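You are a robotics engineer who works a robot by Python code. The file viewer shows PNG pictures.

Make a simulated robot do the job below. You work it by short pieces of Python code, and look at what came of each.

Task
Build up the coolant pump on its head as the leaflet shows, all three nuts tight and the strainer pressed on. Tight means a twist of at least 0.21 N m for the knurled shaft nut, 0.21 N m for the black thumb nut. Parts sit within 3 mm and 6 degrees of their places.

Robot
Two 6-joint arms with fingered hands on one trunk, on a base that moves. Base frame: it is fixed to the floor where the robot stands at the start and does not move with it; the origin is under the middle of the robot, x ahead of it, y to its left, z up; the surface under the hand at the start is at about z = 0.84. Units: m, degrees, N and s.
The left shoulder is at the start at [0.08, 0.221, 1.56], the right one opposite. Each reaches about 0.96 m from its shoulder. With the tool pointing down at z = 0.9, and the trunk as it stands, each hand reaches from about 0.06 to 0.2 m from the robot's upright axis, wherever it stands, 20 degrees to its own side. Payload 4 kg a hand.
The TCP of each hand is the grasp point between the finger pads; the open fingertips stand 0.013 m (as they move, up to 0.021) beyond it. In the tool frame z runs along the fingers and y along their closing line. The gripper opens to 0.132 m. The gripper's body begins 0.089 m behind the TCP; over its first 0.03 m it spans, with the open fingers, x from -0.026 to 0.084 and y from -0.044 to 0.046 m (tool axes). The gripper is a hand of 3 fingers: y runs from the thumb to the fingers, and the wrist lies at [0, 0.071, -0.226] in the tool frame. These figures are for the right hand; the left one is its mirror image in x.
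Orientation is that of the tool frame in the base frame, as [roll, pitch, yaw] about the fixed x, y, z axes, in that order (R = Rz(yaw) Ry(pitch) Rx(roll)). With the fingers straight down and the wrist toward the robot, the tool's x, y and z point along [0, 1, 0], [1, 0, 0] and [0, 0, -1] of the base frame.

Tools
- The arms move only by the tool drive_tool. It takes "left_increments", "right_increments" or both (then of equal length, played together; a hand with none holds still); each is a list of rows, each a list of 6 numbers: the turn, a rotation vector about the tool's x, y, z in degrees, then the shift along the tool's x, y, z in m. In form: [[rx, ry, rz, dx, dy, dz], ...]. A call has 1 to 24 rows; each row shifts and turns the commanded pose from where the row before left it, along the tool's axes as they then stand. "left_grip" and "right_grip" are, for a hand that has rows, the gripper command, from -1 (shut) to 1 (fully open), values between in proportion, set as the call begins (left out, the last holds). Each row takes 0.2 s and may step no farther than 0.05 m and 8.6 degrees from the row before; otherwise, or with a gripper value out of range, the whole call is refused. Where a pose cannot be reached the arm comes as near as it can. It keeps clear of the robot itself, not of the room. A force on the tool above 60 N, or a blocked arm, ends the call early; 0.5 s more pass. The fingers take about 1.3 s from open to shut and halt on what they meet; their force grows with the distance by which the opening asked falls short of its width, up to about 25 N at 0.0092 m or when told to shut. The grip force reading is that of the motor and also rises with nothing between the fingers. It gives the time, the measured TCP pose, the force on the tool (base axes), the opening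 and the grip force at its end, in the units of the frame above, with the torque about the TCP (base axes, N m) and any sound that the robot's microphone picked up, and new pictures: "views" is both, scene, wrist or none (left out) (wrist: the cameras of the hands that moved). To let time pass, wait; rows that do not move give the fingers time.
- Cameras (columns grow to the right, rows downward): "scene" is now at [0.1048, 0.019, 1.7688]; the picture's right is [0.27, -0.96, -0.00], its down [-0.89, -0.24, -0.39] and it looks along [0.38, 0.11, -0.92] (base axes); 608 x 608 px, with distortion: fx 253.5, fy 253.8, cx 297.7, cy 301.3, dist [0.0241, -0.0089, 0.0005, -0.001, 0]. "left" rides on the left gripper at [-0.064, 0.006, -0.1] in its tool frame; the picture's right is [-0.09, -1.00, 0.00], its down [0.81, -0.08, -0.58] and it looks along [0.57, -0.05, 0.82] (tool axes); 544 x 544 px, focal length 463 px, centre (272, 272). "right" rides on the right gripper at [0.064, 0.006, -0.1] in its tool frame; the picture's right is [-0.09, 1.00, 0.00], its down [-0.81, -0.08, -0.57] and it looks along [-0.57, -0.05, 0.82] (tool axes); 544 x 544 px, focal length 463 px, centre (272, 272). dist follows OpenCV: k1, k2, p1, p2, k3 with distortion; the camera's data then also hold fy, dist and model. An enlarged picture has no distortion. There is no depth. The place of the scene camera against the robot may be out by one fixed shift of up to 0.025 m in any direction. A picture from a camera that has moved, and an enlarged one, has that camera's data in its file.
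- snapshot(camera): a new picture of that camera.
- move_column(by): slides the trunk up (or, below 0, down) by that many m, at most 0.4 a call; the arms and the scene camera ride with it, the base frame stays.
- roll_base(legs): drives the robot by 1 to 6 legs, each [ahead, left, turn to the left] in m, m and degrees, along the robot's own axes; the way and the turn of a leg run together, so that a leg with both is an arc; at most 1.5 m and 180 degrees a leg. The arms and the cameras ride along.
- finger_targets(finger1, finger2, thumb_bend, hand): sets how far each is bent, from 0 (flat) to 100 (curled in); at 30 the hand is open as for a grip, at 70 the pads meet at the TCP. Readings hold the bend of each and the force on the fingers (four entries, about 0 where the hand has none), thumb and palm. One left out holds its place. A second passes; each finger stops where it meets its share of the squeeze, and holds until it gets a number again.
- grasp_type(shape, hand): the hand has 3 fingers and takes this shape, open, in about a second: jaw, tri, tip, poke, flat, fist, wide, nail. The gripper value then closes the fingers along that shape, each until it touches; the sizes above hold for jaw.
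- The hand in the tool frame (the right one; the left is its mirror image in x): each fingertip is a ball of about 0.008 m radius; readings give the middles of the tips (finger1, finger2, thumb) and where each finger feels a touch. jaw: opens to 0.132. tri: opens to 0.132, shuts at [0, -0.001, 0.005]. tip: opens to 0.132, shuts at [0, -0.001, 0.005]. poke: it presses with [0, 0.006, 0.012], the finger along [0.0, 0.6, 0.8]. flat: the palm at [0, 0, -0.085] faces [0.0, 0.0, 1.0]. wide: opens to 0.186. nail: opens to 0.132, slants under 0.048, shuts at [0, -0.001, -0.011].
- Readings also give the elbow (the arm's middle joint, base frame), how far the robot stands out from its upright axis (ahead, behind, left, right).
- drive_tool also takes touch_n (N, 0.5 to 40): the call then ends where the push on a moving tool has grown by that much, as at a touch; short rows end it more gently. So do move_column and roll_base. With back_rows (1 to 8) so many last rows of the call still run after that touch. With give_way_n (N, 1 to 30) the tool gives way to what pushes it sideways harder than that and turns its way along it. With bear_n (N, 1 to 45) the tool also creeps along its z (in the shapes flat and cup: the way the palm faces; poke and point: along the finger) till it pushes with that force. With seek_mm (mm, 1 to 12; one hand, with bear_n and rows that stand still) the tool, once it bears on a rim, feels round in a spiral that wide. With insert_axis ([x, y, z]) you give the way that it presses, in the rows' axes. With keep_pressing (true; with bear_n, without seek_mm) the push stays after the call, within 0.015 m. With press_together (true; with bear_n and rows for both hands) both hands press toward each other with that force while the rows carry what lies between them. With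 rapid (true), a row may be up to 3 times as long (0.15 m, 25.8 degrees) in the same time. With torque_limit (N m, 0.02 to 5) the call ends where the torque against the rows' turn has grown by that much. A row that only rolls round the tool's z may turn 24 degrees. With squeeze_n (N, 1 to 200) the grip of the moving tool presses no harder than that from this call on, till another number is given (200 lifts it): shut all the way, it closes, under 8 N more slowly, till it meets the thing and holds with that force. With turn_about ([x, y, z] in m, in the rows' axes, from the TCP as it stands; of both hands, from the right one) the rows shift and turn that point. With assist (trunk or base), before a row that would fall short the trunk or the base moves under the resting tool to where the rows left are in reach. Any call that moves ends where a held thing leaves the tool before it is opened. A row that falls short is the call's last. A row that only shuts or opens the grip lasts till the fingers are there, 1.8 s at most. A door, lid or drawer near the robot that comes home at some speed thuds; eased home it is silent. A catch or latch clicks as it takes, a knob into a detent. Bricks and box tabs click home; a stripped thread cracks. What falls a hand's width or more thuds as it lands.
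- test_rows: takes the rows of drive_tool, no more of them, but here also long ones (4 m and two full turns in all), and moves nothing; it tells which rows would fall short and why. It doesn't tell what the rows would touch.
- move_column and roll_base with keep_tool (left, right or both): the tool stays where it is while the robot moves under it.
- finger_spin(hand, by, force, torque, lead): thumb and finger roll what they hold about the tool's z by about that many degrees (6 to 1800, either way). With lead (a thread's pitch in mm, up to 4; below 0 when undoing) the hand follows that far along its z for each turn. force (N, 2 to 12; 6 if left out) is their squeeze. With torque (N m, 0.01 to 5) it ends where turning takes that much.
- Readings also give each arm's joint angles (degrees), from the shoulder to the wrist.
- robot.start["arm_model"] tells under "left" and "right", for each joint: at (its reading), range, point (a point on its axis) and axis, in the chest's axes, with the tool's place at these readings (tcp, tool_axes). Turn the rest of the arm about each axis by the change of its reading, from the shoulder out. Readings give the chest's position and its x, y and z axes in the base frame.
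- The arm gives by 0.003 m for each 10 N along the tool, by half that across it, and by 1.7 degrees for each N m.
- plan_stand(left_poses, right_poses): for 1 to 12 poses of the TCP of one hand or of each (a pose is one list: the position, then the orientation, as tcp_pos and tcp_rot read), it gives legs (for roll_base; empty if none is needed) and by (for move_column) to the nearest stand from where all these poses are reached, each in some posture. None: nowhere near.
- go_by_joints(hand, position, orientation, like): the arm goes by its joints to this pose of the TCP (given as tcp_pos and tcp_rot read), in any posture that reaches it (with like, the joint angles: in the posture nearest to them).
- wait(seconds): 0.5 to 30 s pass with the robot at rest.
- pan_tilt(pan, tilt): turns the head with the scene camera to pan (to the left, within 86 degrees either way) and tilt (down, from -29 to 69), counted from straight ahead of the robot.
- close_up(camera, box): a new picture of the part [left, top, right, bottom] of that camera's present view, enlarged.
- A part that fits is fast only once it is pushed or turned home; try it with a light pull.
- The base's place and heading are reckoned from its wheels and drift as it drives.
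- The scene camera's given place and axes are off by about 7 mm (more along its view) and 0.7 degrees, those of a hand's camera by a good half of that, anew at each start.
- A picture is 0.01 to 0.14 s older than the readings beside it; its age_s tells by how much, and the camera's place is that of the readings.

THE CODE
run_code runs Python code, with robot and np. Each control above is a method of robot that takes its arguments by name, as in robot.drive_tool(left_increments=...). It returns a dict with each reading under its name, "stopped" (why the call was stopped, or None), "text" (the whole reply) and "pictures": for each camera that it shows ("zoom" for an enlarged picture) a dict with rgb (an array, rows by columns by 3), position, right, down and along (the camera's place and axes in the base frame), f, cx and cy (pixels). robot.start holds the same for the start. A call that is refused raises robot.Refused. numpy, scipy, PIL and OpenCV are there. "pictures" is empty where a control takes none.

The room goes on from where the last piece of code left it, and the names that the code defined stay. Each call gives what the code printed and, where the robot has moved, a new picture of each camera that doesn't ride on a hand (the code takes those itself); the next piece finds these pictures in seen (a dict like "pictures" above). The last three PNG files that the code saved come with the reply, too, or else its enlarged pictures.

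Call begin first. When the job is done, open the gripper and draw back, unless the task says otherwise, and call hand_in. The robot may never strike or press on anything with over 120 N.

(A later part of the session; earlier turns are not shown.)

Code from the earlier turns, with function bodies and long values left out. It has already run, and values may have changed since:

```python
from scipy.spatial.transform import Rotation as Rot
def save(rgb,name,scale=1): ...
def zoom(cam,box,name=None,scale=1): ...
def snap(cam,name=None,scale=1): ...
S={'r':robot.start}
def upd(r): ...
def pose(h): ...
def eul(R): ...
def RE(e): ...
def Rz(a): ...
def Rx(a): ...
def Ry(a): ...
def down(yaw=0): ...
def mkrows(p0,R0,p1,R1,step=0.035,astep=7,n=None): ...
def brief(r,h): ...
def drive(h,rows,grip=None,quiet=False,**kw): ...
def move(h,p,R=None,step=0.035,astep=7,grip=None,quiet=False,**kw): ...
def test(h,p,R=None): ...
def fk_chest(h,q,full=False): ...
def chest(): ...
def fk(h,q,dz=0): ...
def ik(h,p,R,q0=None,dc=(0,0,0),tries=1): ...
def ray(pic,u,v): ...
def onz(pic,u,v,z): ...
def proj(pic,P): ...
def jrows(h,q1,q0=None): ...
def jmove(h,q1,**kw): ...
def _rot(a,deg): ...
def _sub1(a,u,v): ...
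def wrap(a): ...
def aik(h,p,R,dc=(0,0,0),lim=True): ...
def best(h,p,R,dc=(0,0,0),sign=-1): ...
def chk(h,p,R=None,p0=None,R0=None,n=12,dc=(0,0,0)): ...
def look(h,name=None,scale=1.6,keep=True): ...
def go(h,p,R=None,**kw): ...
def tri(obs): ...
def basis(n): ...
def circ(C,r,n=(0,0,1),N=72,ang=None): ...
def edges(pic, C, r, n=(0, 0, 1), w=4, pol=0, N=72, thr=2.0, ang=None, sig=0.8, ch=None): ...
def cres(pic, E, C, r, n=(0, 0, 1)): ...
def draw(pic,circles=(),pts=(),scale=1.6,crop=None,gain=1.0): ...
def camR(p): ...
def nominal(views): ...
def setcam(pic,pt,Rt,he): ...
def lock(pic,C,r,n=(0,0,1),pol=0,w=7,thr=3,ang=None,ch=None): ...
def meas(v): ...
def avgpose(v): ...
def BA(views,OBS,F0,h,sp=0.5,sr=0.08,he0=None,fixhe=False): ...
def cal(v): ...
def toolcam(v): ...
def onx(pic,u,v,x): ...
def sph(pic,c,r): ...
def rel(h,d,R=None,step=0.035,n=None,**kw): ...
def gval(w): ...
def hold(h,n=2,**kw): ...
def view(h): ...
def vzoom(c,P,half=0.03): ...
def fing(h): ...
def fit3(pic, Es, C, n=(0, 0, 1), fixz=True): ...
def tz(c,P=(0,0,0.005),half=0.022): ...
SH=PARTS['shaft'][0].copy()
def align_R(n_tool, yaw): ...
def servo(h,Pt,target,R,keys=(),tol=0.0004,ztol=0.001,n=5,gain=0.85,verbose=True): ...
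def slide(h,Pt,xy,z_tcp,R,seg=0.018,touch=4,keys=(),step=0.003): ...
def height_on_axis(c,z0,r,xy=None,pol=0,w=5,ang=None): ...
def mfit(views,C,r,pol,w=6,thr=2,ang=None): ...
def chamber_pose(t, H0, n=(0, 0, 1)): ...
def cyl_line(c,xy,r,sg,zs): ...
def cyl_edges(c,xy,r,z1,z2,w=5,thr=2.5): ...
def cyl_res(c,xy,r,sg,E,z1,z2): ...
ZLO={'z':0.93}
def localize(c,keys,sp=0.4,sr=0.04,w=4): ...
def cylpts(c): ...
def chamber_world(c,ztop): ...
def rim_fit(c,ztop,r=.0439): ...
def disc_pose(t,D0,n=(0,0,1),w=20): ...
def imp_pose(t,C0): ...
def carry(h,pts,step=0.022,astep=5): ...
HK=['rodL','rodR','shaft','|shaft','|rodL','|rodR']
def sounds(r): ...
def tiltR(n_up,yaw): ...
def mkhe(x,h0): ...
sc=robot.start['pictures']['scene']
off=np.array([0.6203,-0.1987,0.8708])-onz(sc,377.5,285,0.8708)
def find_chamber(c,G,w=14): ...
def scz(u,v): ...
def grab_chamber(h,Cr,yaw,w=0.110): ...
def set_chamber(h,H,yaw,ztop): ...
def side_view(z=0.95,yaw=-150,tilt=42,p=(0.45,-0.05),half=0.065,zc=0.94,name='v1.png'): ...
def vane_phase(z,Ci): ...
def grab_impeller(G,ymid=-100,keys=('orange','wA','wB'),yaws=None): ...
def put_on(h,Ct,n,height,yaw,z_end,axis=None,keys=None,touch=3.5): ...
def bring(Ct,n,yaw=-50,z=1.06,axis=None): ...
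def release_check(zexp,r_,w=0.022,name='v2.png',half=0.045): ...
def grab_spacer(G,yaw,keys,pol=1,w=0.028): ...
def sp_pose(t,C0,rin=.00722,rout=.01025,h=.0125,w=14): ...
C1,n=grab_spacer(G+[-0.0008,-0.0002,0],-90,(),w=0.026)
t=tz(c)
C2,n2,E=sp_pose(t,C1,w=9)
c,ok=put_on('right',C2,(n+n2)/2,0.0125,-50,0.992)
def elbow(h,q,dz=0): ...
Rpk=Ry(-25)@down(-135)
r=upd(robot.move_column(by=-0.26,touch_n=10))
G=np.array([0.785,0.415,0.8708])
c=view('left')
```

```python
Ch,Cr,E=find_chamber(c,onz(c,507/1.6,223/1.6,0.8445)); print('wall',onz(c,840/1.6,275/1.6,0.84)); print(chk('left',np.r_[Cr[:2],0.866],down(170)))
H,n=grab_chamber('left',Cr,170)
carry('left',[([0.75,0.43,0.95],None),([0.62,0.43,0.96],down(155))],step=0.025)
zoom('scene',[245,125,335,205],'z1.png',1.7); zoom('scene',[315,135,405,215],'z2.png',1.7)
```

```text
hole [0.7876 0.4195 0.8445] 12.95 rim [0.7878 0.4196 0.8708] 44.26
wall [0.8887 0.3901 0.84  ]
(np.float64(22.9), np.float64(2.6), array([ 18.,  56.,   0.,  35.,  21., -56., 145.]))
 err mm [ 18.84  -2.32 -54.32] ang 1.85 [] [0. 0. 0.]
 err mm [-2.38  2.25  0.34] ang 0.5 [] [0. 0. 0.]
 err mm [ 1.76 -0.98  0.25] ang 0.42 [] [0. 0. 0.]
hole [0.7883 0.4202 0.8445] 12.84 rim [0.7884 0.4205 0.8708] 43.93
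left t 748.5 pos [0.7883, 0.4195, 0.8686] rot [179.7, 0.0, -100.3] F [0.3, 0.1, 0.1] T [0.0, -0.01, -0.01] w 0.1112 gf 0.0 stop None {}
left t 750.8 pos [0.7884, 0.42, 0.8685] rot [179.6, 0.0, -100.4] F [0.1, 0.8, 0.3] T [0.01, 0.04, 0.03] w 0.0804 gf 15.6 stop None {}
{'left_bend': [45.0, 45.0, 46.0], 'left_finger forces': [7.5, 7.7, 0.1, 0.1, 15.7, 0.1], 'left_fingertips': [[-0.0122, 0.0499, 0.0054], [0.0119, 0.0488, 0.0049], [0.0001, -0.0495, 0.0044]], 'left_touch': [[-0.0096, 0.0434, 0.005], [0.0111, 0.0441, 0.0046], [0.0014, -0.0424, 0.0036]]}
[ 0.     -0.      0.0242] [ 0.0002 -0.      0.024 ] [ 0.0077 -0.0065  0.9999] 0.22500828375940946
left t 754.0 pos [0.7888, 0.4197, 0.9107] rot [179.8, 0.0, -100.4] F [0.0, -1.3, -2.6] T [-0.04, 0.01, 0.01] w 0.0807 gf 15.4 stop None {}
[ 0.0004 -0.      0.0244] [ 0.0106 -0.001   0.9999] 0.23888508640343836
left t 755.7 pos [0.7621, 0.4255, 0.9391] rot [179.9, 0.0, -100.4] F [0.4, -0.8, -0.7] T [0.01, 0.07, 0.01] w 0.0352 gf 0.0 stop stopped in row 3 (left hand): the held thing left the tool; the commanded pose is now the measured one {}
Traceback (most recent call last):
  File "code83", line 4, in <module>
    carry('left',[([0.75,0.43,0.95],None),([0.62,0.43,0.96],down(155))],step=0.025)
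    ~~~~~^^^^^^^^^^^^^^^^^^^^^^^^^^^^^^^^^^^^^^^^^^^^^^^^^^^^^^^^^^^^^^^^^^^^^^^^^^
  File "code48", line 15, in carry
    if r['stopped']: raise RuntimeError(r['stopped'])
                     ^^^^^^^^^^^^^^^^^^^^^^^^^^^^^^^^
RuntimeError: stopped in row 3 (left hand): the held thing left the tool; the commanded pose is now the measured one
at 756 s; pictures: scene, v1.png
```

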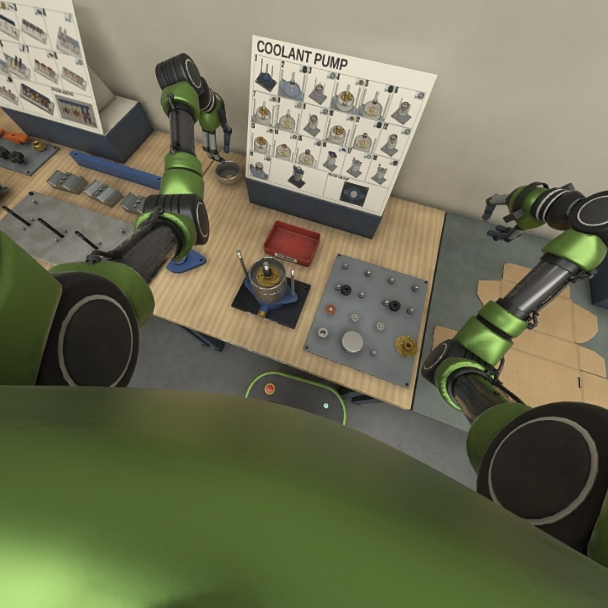

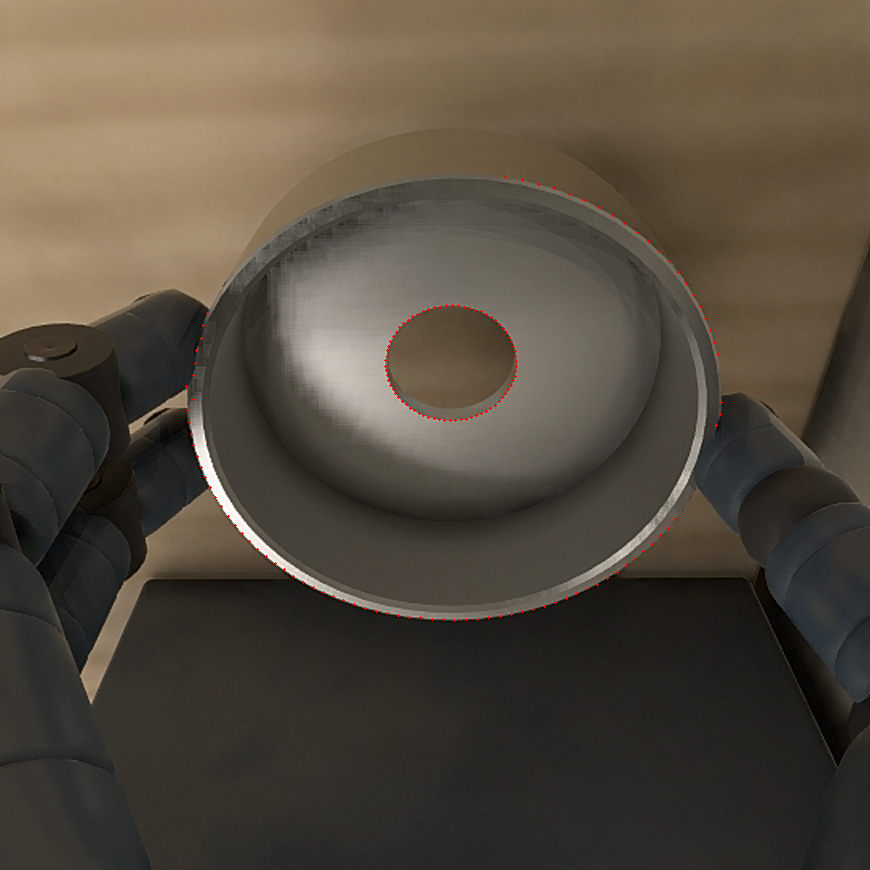

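```python
print(S['r']['text'][-900:])
r=hold('left',2,grip=gval(0.112))
r=rel('left',[0,0,0.012])
c=view('left'); save(draw(c,gain=1.2),'v1.png'); zoom('scene',[195,135,275,215],'z1.png',1.3)
```

```text
8, -17.5, -47.7]
right_contact_force: [-1.0, 0.4, -0.7]
right_wrist_torque: [-0.04, 0.0, -0.03]
right_gripper_width: 0.0217
right_gripper_force: 0.0
right_shape: tip
right_bend: [62.0, 62.0, 63.0]
right_finger forces: [0.0, 0.0, 0.1, 0.0, 0.1, 0.0]
right_fingertips: [[0.0116, 0.0204, 0.0065], [-0.0123, 0.0209, 0.0056], [0.0, -0.0213, 0.0053]]
right_joint angles: [24.2, 24.3, 0.0, 109.2, 45.7, -89.4, 122.7]
right_elbow: [0.2529, -0.2984, 0.9765]
left joints allow a turn about the tool's z of: [50.0, -20.0]
trunk travel left (down, up): [-0.556, 0.284]
robot x, y, heading: [-0.0041, -0.0009, 0.0]
stands out: [0.829, 0.29, 0.516, 0.473]
chest position: [0.0054, -0.0011, 1.3028]
chest axes: [[1.0, -0.0001, -0.0036], [0.0001, 1.0, -0.0001], [0.0036, 0.0001, 1.0]]
head pan, tilt: [15.5, 66.7]
stopped in row 3 (left hand): the held thing left the tool; the commanded pose is now the measured one
left t 758.1 pos [0.7629, 0.4261, 0.9388] rot [179.9, 0.2, -100.4] F [-0.9, 0.9, -0.5] T [-0.02, -0.01, 0.04] w 0.112 gf 0.1 stop None {}
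left t 758.9 pos [0.7624, 0.4264, 0.9516] rot [179.9, 0.2, -100.4] F [-0.4, 0.8, -0.6] T [-0.01, 0.01, 0.01] w 0.1119 gf 0.1 stop None {}
at 759 s; pictures: scene, v1.png, z1.png
```

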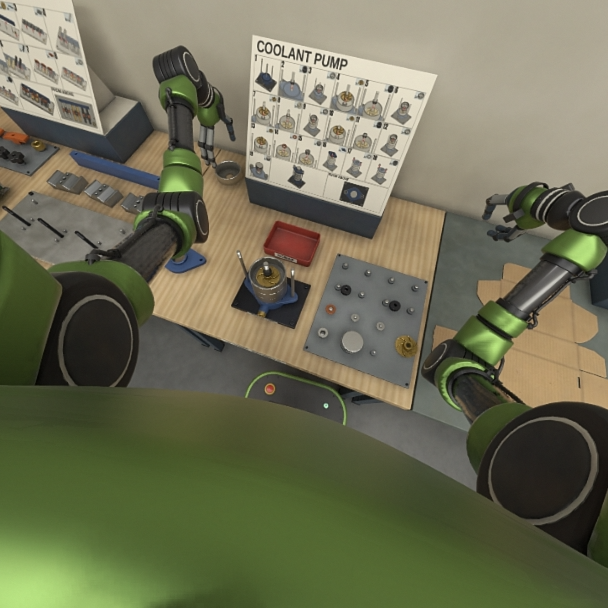

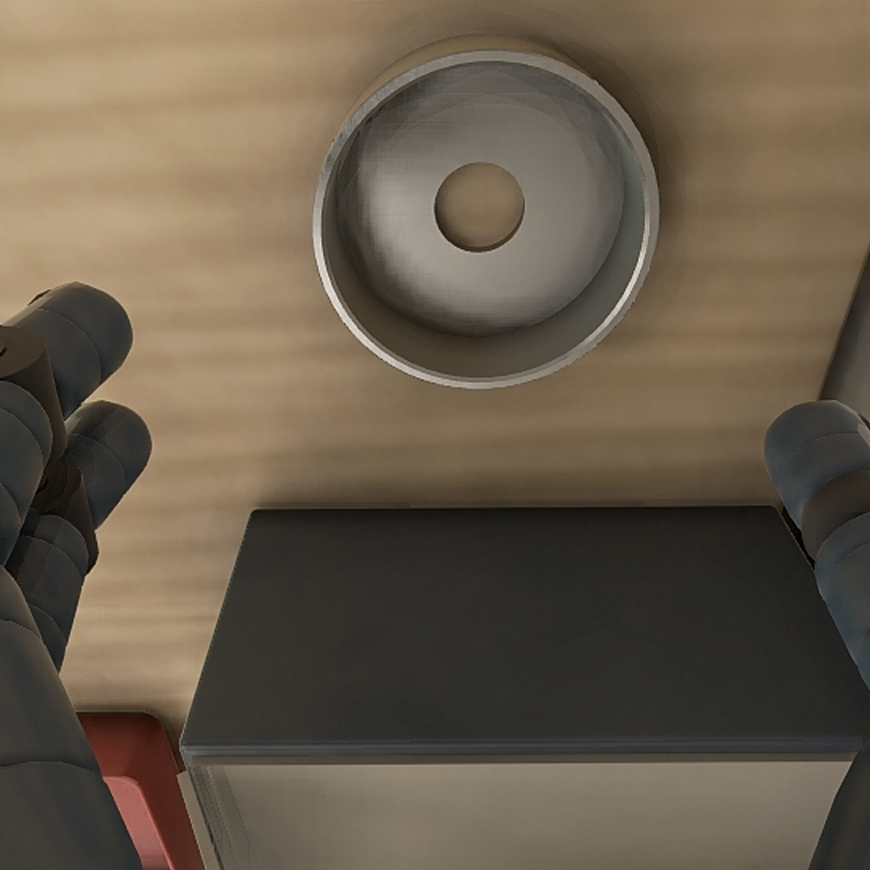

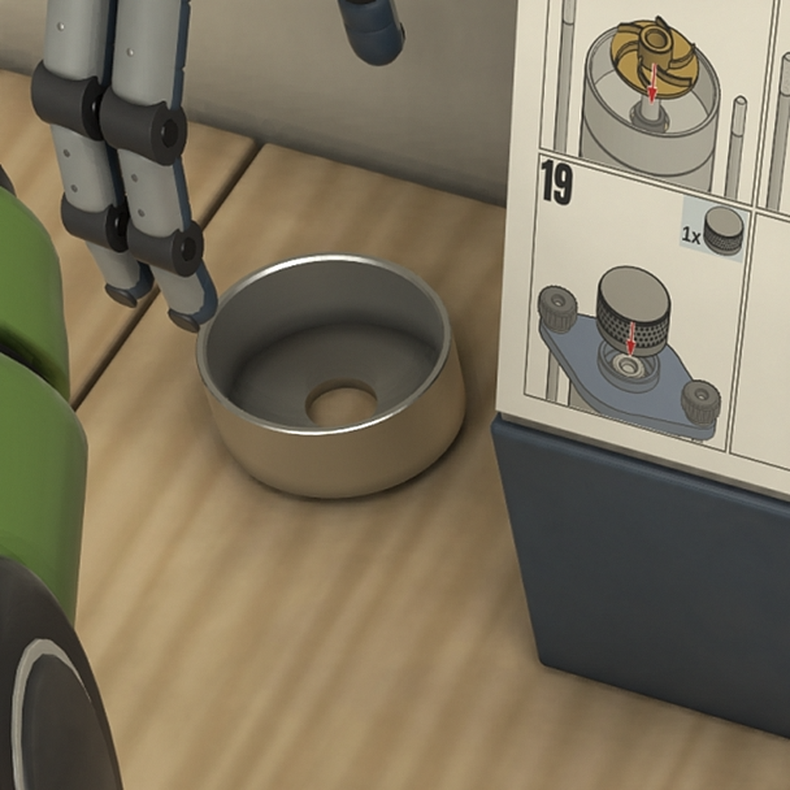

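```python
def ease(h,p,R=None,vmax=0.014,amax=3.5,**kw):
    p0,R0=pose(h); R=R0 if R is None else R; p=np.array(p,float)
    ck=chk(h,p,R)
    if ck[0]<1.5 or ck[1]>35: raise RuntimeError('path %s'%(ck,))
    rv=Rot.from_matrix(R0.T@R).as_rotvec(); L=np.linalg.norm(p-p0); A=np.degrees(np.linalg.norm(rv))
    n=max(4,int(np.ceil(1.57*max(L/vmax,A/amax))))
    if n>24:
        k=int(np.ceil(n/24))
        for j in range(1,k+1): r=ease(h,p0+(p-p0)*j/k,R0@Rot.from_rotvec(rv*j/k).as_matrix(),vmax*1.1,amax*1.1,**kw)
        return r
    s=(1-np.cos(np.pi*np.arange(n+1)/n))/2
    T=[(p0+(p-p0)*x,R0@Rot.from_rotvec(rv*x).as_matrix()) for x in s]
    rows=[mkrows(*T[i],*T[i+1],n=1)[0] for i in range(n)]
    r=drive(h,rows,quiet=True,**kw)
    if r['stopped']: brief(r,h); raise RuntimeError(r['stopped'])
    return r
Ch,Cr,E=find_chamber(c,onz(c,480/1.6,207/1.6,0.8445))
h='left'; Rp=down(170)
c=servo(h,[0,0.0005,0],np.r_[Cr[:2],0.897],Rp,(),tol=0.0012,ztol=0.002,n=3)
Ch,Cr,E=find_chamber(c,Cr,w=6)
e=Cr-(c['P']+c['R']@np.array([0,0.0005,0])); e[2]=0.8635-c['P'][2]
r=rel(h,e,step=0.004,touch_n=4)
r=hold(h,2,grip=-1,squeeze_n=22,quiet=True); r=hold(h,3); fing(h)
c=view(h); t=toolcam(c); Ht=c['R'].T@(Ch-c['P']); H,n,res,E=chamber_pose(t,Ht); print(Ht,H,n,res)
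ease(h,c['P']+[0,0,0.015],vmax=0.004); r=upd(robot.wait(seconds=2)); brief(r,h)
c=view(h); t=toolcam(c); H2,n,res,E=chamber_pose(t,H); print(H2,n,res)
ease(h,[0.70,0.43,0.885],vmax=0.008); ease(h,[0.60,0.42,0.895],down(158),vmax=0.010); fing(h)
c=view(h); t=toolcam(c); H3,n,res,E=chamber_pose(t,H); print(H3,n,res)
save(draw(t,[],E,gain=1.2),'v1.png')
zoom('scene',[245,125,335,205],'z1.png',1.7); zoom('scene',[315,135,405,215],'z2.png',1.7)
```

```text
hole [0.7724 0.4301 0.8445] 12.96 rim [0.7725 0.43   0.8708] 44.13
 err mm [ 10.35   3.23 -54.9 ] ang 0.38 [] [0. 0. 0.]
 err mm [-0.79  0.22 -0.08] ang 0.16 [] [0. 0. 0.]
hole [0.7726 0.429  0.8445] 12.89 rim [0.7727 0.4293 0.8708] 44.15
left t 765.6 pos [0.7718, 0.429, 0.8631] rot [179.9, -0.1, -99.9] F [0.1, -1.3, -0.2] T [-0.01, -0.01, -0.02] w 0.1119 gf 0.0 stop None {}
left t 768.2 pos [0.772, 0.429, 0.8631] rot [179.6, 0.1, -99.9] F [0.1, -0.1, 0.3] T [0.01, 0.1, 0.03] w 0.0791 gf 21.5 stop None {}
{'left_bend': [46.0, 46.0, 47.0], 'left_finger forces': [11.6, 11.0, 0.0, 0.0, 22.5, 0.0], 'left_fingertips': [[-0.0123, 0.048, 0.0057], [0.0117, 0.0478, 0.0042], [0.0004, -0.0495, 0.0042]], 'left_touch': [[-0.011, 0.0425, 0.0041], [0.0095, 0.0421, 0.005], [-0.0005, -0.0438, 0.004]]}
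[-0.0001 -0.0016  0.0187] [-0.001  -0.0005  0.0181] [ 0.0097 -0.005   0.9999] 0.24870183505632124
left t 772.2 pos [0.7715, 0.4288, 0.8784] rot [179.9, 0.0, -99.9] F [0.1, 0.0, -3.5] T [0.0, 0.0, 0.0] w 0.0792 gf 21.5 stop None {}
[-0.001  -0.0005  0.0184] [ 0.0062 -0.0053  1.    ] 0.23028469036000032
{'left_bend': [46.0, 46.0, 47.0], 'left_finger forces': [11.9, 11.0, 0.0, 0.1, 22.3, 0.0], 'left_fingertips': [[-0.0123, 0.048, 0.0057], [0.0117, 0.0478, 0.0042], [0.0004, -0.0495, 0.0042]], 'left_touch': [[-0.0115, 0.0424, 0.0043], [0.0092, 0.0433, 0.0049], [-0.0011, -0.0427, 0.0037]]}
[-0.001  -0.0005  0.0189] [ 0.0117 -0.0078  0.9999] 0.2120466248735013
at 780 s; pictures: scene, v1.png, z1.png, z2.png
```

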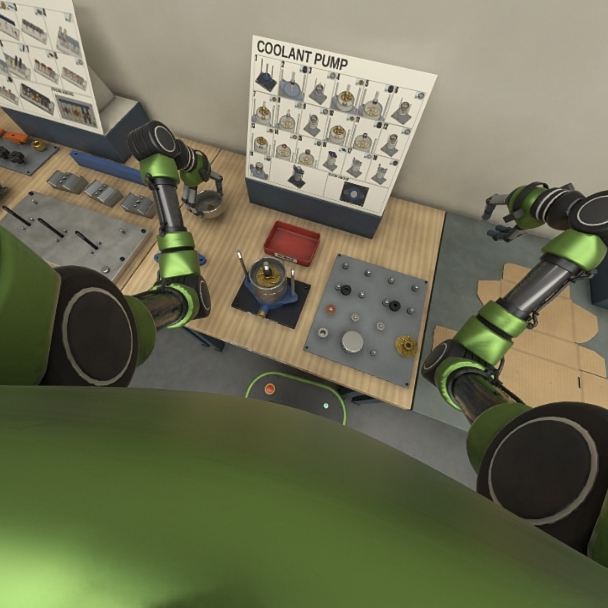

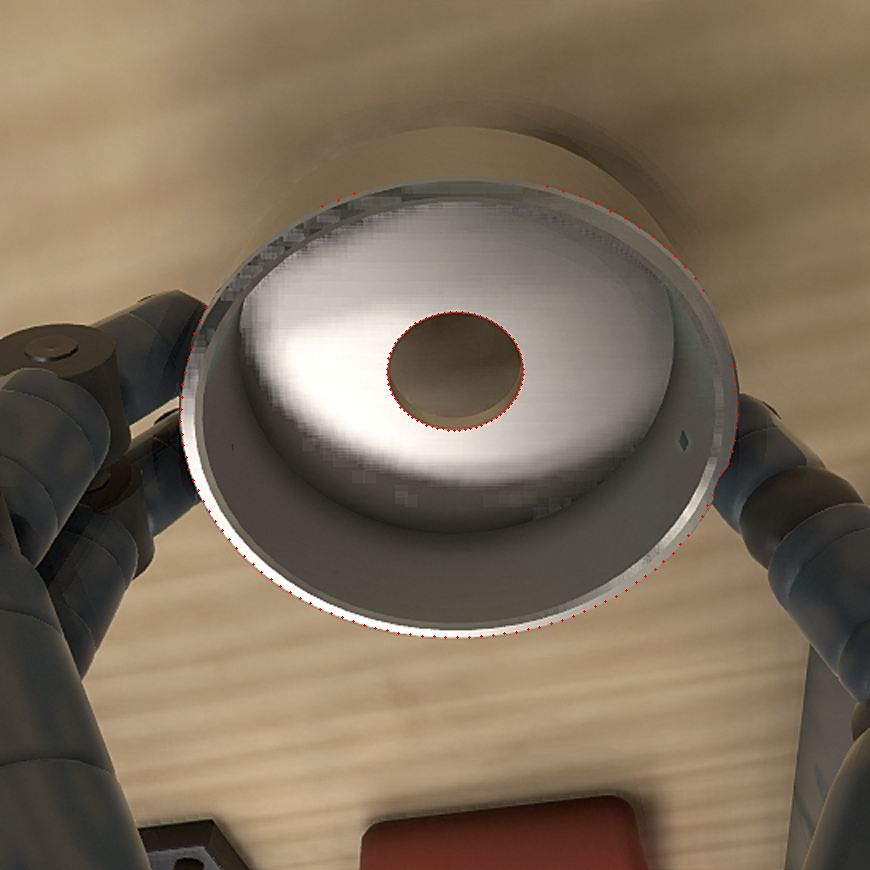

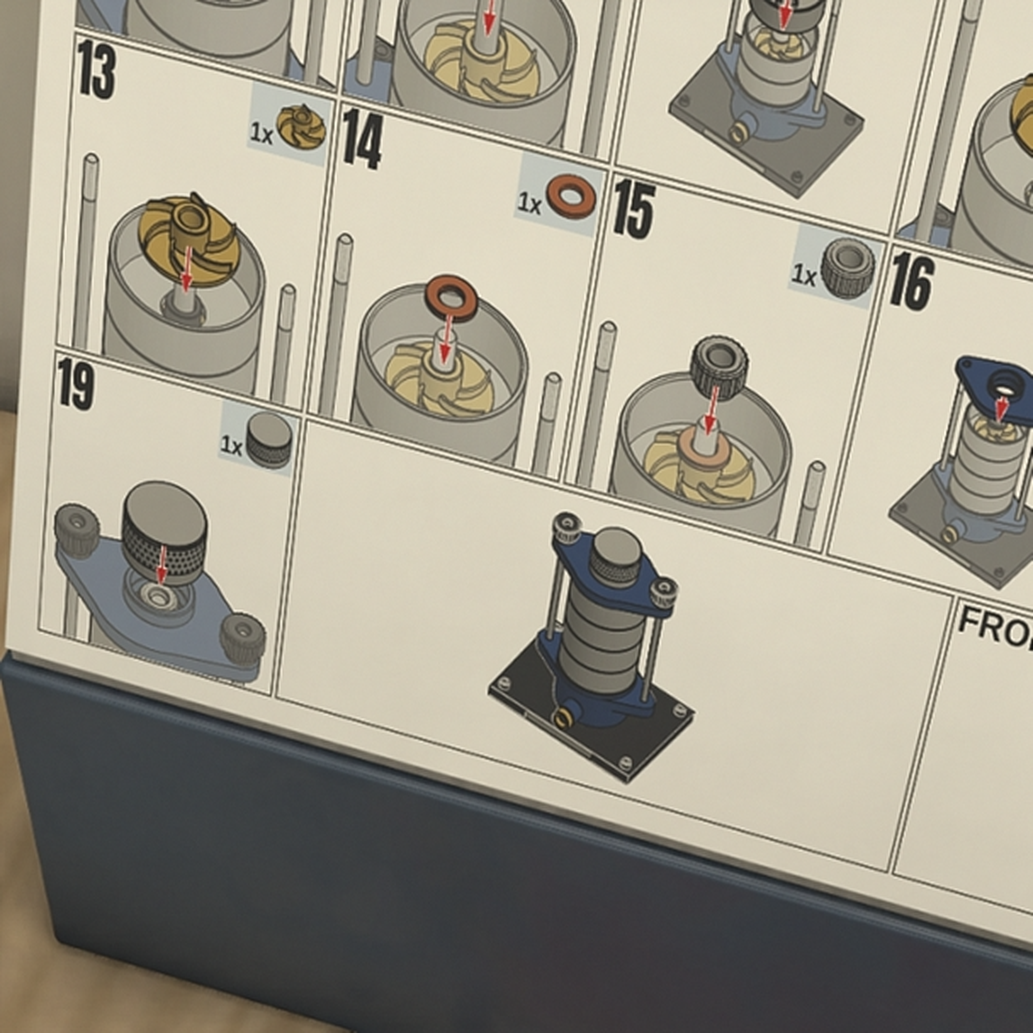

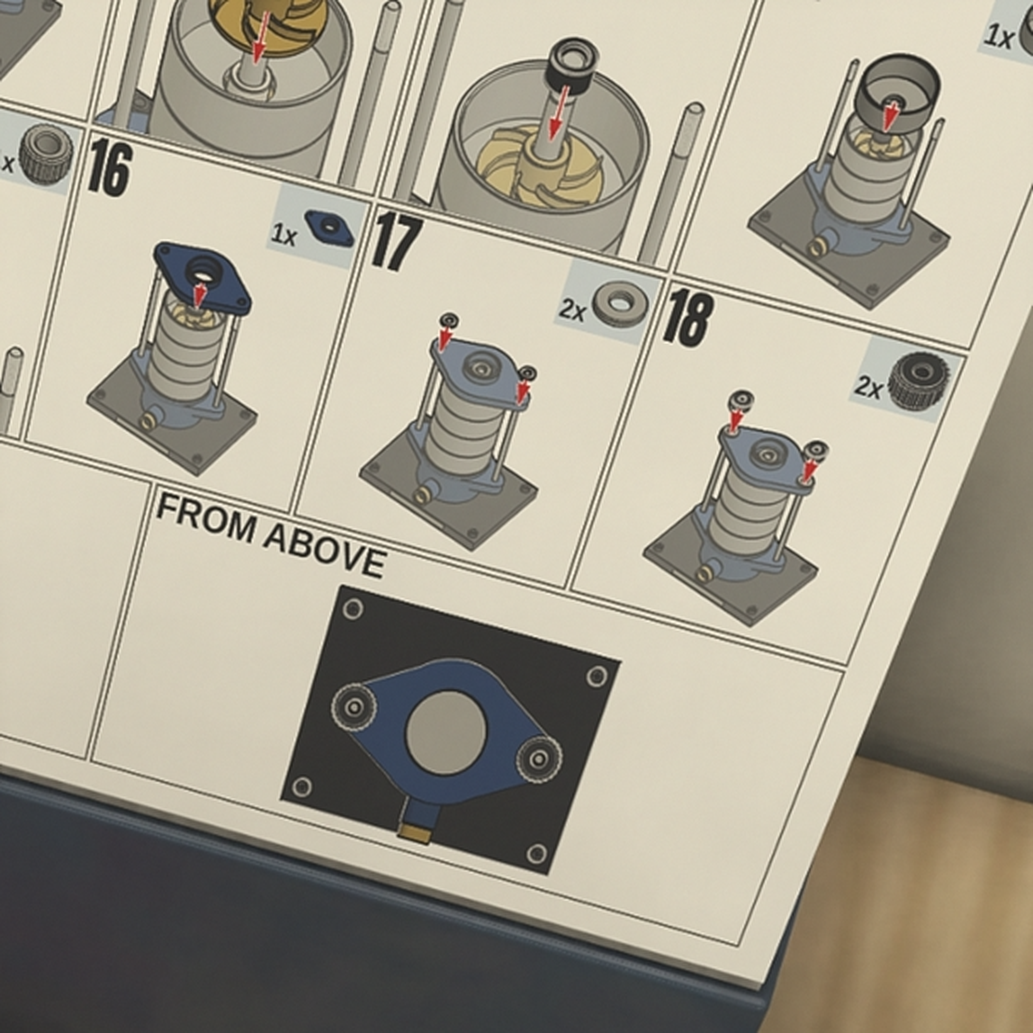

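```python
print(best('left',pose('left')[0],pose('left')[1],(0,0,0.257)))
r=upd(robot.move_column(by=0.257,keep_tool='left')); brief(r,'left'); print(r['chest position'])
assert not r['stopped']
ease('left',[0.53,0.36,0.97],down(145),vmax=0.010); ease('left',[0.47,0.29,1.078],down(138),vmax=0.010); ease('left',np.r_[SH[:2],1.078],down(135),vmax=0.010)
ZLO['z']=0.99
c=set_chamber('left',H3,135,1.010)
r=hold('left',6,bear_n=5); c=localize(view('left'),HK); print('hole at',c['P']+c['R']@H3)
```

```text
(array([ 26.3495,  23.1932,   0.    ,  54.1271,  36.6191, -54.2963, 115.7259]), np.float64(52.12707651117367))
left t 784.3 pos [0.5991, 0.4199, 0.8927] rot [-179.8, -0.1, -112.2] F [-0.1, 0.3, -3.9] T [-0.03, -0.02, 0.0] w 0.0789 gf 21.4 stop None {}
[0.0054, 0.0005, 1.5592]
in hand [-0.0013 -0.0005  0.0187] [ 0.0163 -0.0001  0.9999]
 err mm [ -0.57  -0.83 -27.47] ang 0.31 ['rodL', '|shaft'] [0.11 0.05 0.08]
 err mm [ 0.32 -0.9   1.47] ang 0.26 ['rodL', 'shaft', '|rodL'] [ 0.19  0.44 -0.08]
  z 1.0499 exy [ 0.35 -0.91] F [ 1.   0.3 -3.1]
  z 1.0232 exy [-0.88  0.37] F [-0.1  0.  -3.5]
 err mm [-0.32 -1.19 -7.67] ang 0.34 ['rodL', 'rodR', 'shaft', '|shaft', '|rodL'] [ 0.09  0.7  -0.21]
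 err mm [ 0.21  0.26 -0.04] ang 0.34 ['rodL', 'rodR', 'shaft', '|shaft', '|rodL'] [ 0.2  -0.62  0.71]
left t 812.6 pos [0.3654, 0.1418, 1.0023] rot [179.8, -0.2, -135.2] F [-0.6, -1.1, -2.4] T [-0.02, -0.02, -0.04] w 0.0782 gf 22.3 stop stopped in row 14 (left hand): the force on the tool changed by as much as was asked; the commanded pose now lies on the row's line, as far along as the tool got {}
{'left_bend': [46.0, 46.0, 47.0], 'left_finger forces': [12.2, 11.1, 0.0, 0.1, 22.9, 0.1], 'left_fingertips': [[-0.0123, 0.048, 0.0057], [0.0116, 0.0474, 0.0052], [0.0004, -0.0495, 0.0042]], 'left_touch': [[-0.0116, 0.0436, 0.0052], [0.0095, 0.0421, 0.0054], [-0.001, -0.0436, 0.0041]]}
hole at [0.3671 0.1435 0.9836] expected z 0.9837 [0.7, 0.6, -3.2]
left t 814.5 pos [0.3654, 0.1419, 1.002] rot [179.9, -0.1, -135.2] F [0.7, -1.4, 1.3] T [0.01, 0.02, -0.03] w 0.0781 gf 22.3 stop None {}
hole at [0.367  0.1432 0.983 ]
at 815 s; pictures: scene, v1.png
```

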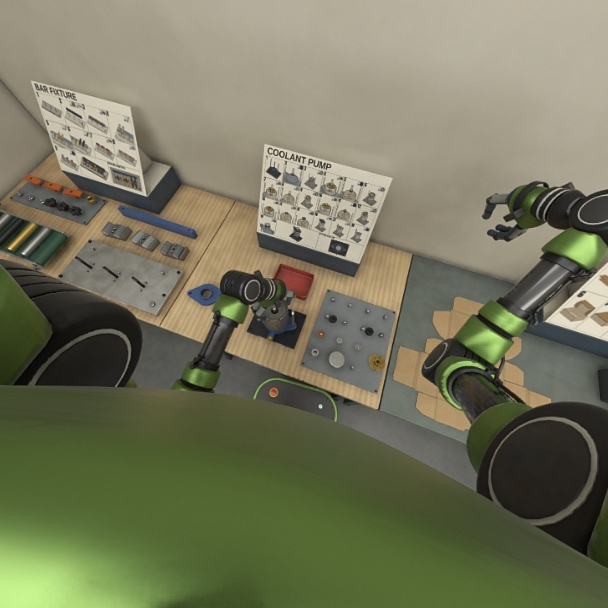

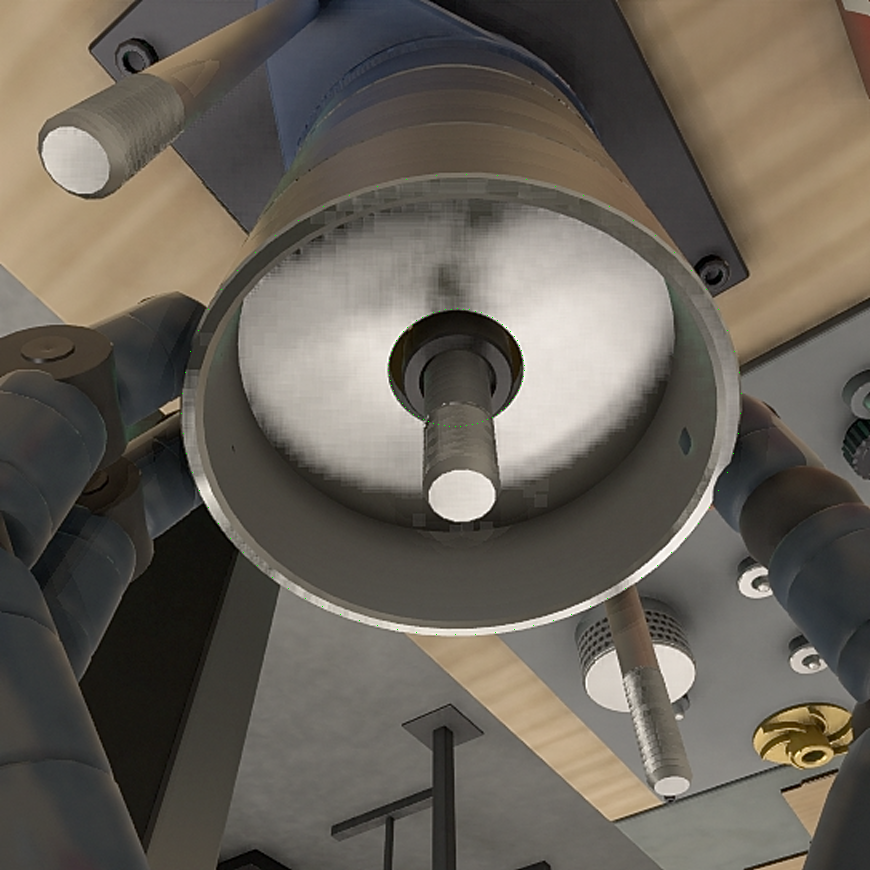

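```python
r=hold('left',2,grip=gval(0.098)); print(sounds(r))
r=rel('left',[0,0,0.075],step=0.015,touch_n=5)
go('left',[0.46,0.44,1.07],down(140),quiet=True)
go('right',[0.50,-0.18,1.06],down(-125),quiet=True)
c,zz=side_view(z=0.975,zc=0.965,half=0.075)
save(draw(zz,[(np.r_[SH[:2],h_],.0444) for h_ in(1.010,)],gain=1.5),'v2.png')
G=onz(sc,300+755/10.33,280+707/8.61,0.862)+off; print(G)
go('right',[0.38,-0.20,0.95],down(-115),quiet=True)
r=upd(robot.grasp_type(shape='nail',hand='right'))
go('right',G+[0,0,0.035],down(-115),grip=gval(0.046),quiet=True)
c=view('right'); z=vzoom(c,G,0.042)
save(np.hstack([draw(c,[(G,.0103)],gain=1.2),draw(z,[(G,.00722)],gain=1.2)]),'v1.png')
```

```text
left t 817.2 pos [0.3654, 0.1423, 1.0029] rot [179.8, -0.1, -135.2] F [0.1, -0.6, -0.4] T [-0.02, 0.0, 0.0] w 0.0964 gf 0.1 stop None {}
[]
left t 820.7 pos [0.3669, 0.1414, 1.0739] rot [179.9, -0.1, -135.2] F [-0.2, -0.5, 0.4] T [-0.02, -0.01, 0.0] w 0.0964 gf 0.0 stop None {}
(np.float64(15.2), np.float64(3.0), array([ -1.,   1.,   0.,  88.,  53., -72., 157.]))
[ 0.3192 -0.2299  0.862 ]
at 835 s; pictures: scene, v2.png, v1.png
```

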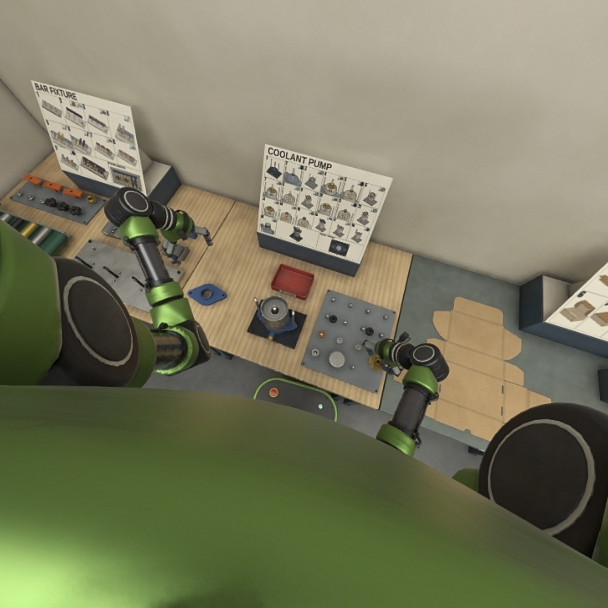

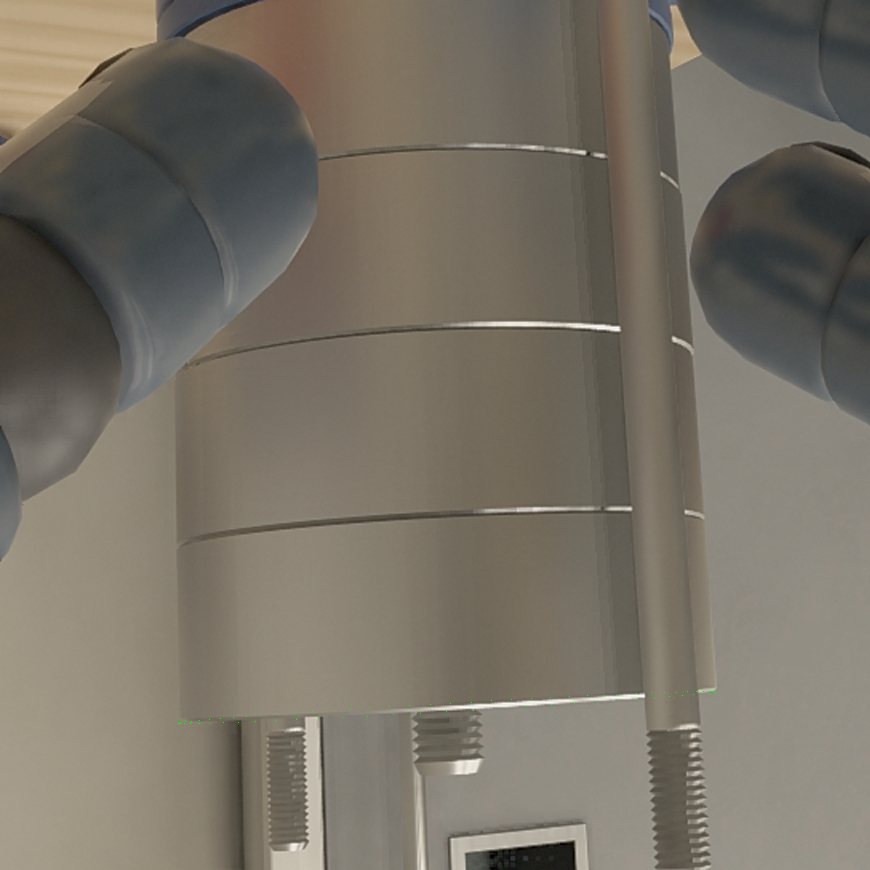

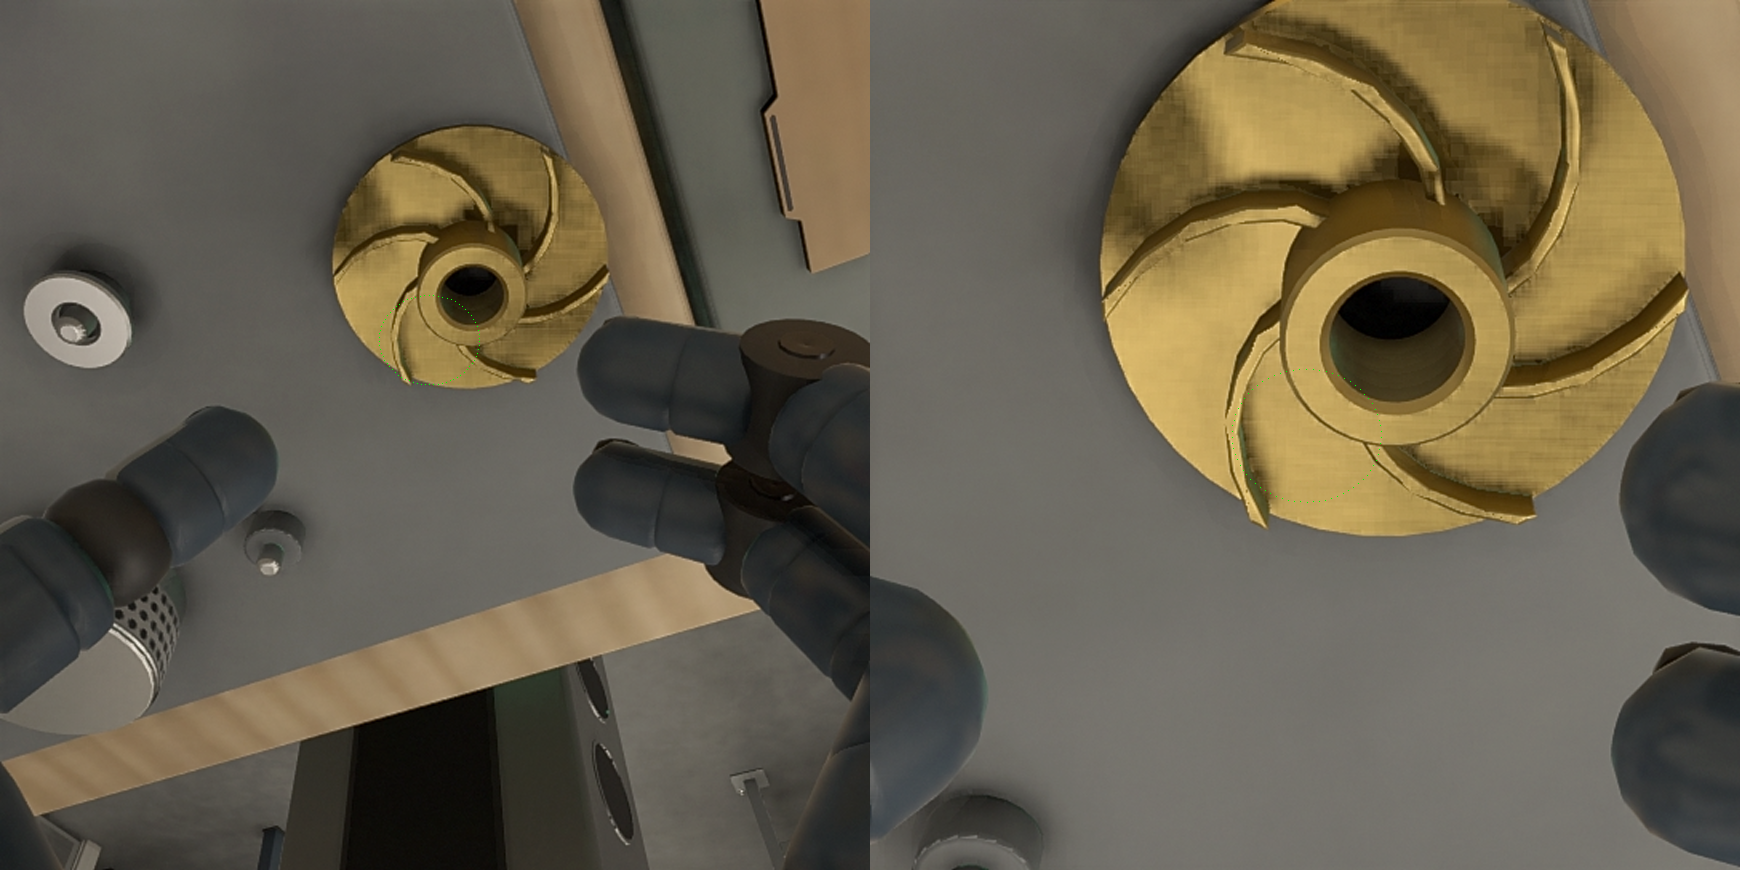

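```python
G=onz(c,472/1.6,298/1.6,0.862); print(G)
C1,n=grab_impeller(G,ymid=-110,keys=('wB',))
p=pose('right')[0]; Rg=align_R(n,-50)
ease('right',[0.35,-0.20,0.93],down(-105)); ease('right',[0.39,-0.05,1.065],down(-85)); ease('right',np.r_[(SH-Rg@C1)[:2],1.06],Rg)
c=view('right'); t=tz(c,(0,0,-0.005),0.034); C2,n2,E=imp_pose(t,C1); print(C2,n2); save(draw(t,[],E,gain=1.2),'v1.png')
assert np.linalg.norm(C2-C1)<0.001
c,ok=put_on('right',C2,(n+n2)/2,0.0155,-50,1.005); print(ok,c['P'])
if ok: release_check(1.0023,.0104)
else: save(draw(c,gain=1.3),'v2.png')
```

```text
[ 0.3234 -0.2421  0.862 ]
hub [ 0.323  -0.2418  0.862 ] 0.006594481893405891 phase 25 yaw -123
 err mm [  1.94 -11.01 -28.21] ang 7.91 ['wB'] [-0.8   0.48  0.49]
 err mm [ 0.36 -0.85 -0.35] ang 0.3 [] [0. 0. 0.]
 err mm [ 0.4   0.6  -0.59] ang 0.27 [] [0. 0. 0.]
right t 845.1 pos [0.3229, -0.2416, 0.852] rot [-179.9, 0.2, -32.7] F [-0.6, 0.1, 1.6] T [0.03, -0.03, -0.06] w 0.0254 gf 0.0 stop None {}
{'right_bend': [67.0, 67.0, 48.0], 'right_finger forces': [0.1, 0.0, 0.0, 0.0, 1.9, 0.0], 'right_fingertips': [[0.0119, 0.0214, -0.0107], [-0.0122, 0.0207, -0.011], [0.0, -0.0217, -0.0124]], 'right_touch': [None, None, [-0.0013, -0.0206, -0.0021]]}
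right t 848.1 pos [0.3236, -0.2411, 0.8525] rot [-180.0, 0.2, -32.8] F [-0.8, 0.5, 2.9] T [-0.01, 0.05, 0.0] w 0.0158 gf 7.5 stop None {}
{'right_bend': [71.0, 71.0, 51.0], 'right_finger forces': [3.8, 4.4, 0.0, 0.0, 7.0, 0.0], 'right_fingertips': [[0.0121, 0.0152, -0.011], [-0.0121, 0.0151, -0.0102], [0.0008, -0.0161, -0.013]], 'right_touch': [[0.0059, 0.0094, -0.0059], [-0.0069, 0.0104, -0.0059], [0.0009, -0.0098, -0.0099]]}
hub top in tool [-0.0002  0.0014 -0.0102] [-0.0009  0.0024 -0.0107] [ 0.0005 -0.0048  1.    ]
[-0.0007  0.0026 -0.0105] [-0.0113 -0.0221  0.9997]
right t 852.6 pos [0.3217, -0.2404, 0.8691] rot [-180.0, 0.2, -32.7] F [0.2, -0.4, -0.5] T [0.02, 0.0, 0.0] w 0.0155 gf 8.1 stop None {}
{'right_bend': [72.0, 71.0, 52.0], 'right_finger forces': [3.2, 4.0, 0.0, 0.1, 5.7, 0.0], 'right_fingertips': [[0.0118, 0.0135, -0.0108], [-0.0121, 0.0151, -0.0102], [0.0, -0.0167, -0.0123]], 'right_touch': [[0.0074, 0.0078, -0.0051], [-0.0075, 0.0104, -0.0054], [0.0011, -0.0096, -0.0088]]}
[-0.0006  0.0026 -0.0091] [ 0.0157 -0.1121  0.9936]
[-0.0004  0.0025 -0.0084] [-0.0066 -0.155   0.9879]
 err mm [  1.6    0.18 -29.72] ang 1.79 ['rodL', '|rodL'] [ 0.42  0.21 -0.16]
 err mm [-0.26  0.07 -0.85] ang 0.12 ['rodL', '|rodL'] [-0.09 -0.02 -0.01]
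right t 874.9 pos [0.3674, 0.1454, 1.0132] rot [172.3, 0.3, 40.1] F [-0.5, 0.8, -0.7] T [-0.01, -0.01, 0.01] w 0.0132 gf 8.0 stop None {}
{'right_bend': [72.0, 72.0, 52.0], 'right_finger forces': [2.7, 4.3, 0.1, 0.1, 6.6, 0.1], 'right_fingertips': [[0.0118, 0.0135, -0.0108], [-0.0121, 0.0151, -0.0102], [-0.0007, -0.0146, -0.0121]], 'right_touch': [[0.0072, 0.0078, -0.0039], [-0.0065, 0.0086, -0.0044], [0.0013, -0.0091, -0.0098]]}
  z 1.0128 exy [-0.43  0.64] F [-0.7  1.2 -0.7]
True [0.3669 0.1445 1.0049]
right t 878.4 pos [0.368, 0.1444, 1.0048] rot [172.3, 0.3, 40.1] F [-0.4, 0.8, 0.6] T [0.0, 0.03, 0.02] w 0.0219 gf 0.0 stop None {}
[]
seat (array([0.3674, 0.144 , 1.0032]), np.float64(10.43), 54) expected 1.0023
at 883 s; pictures: scene, v1.png, v2.png
```

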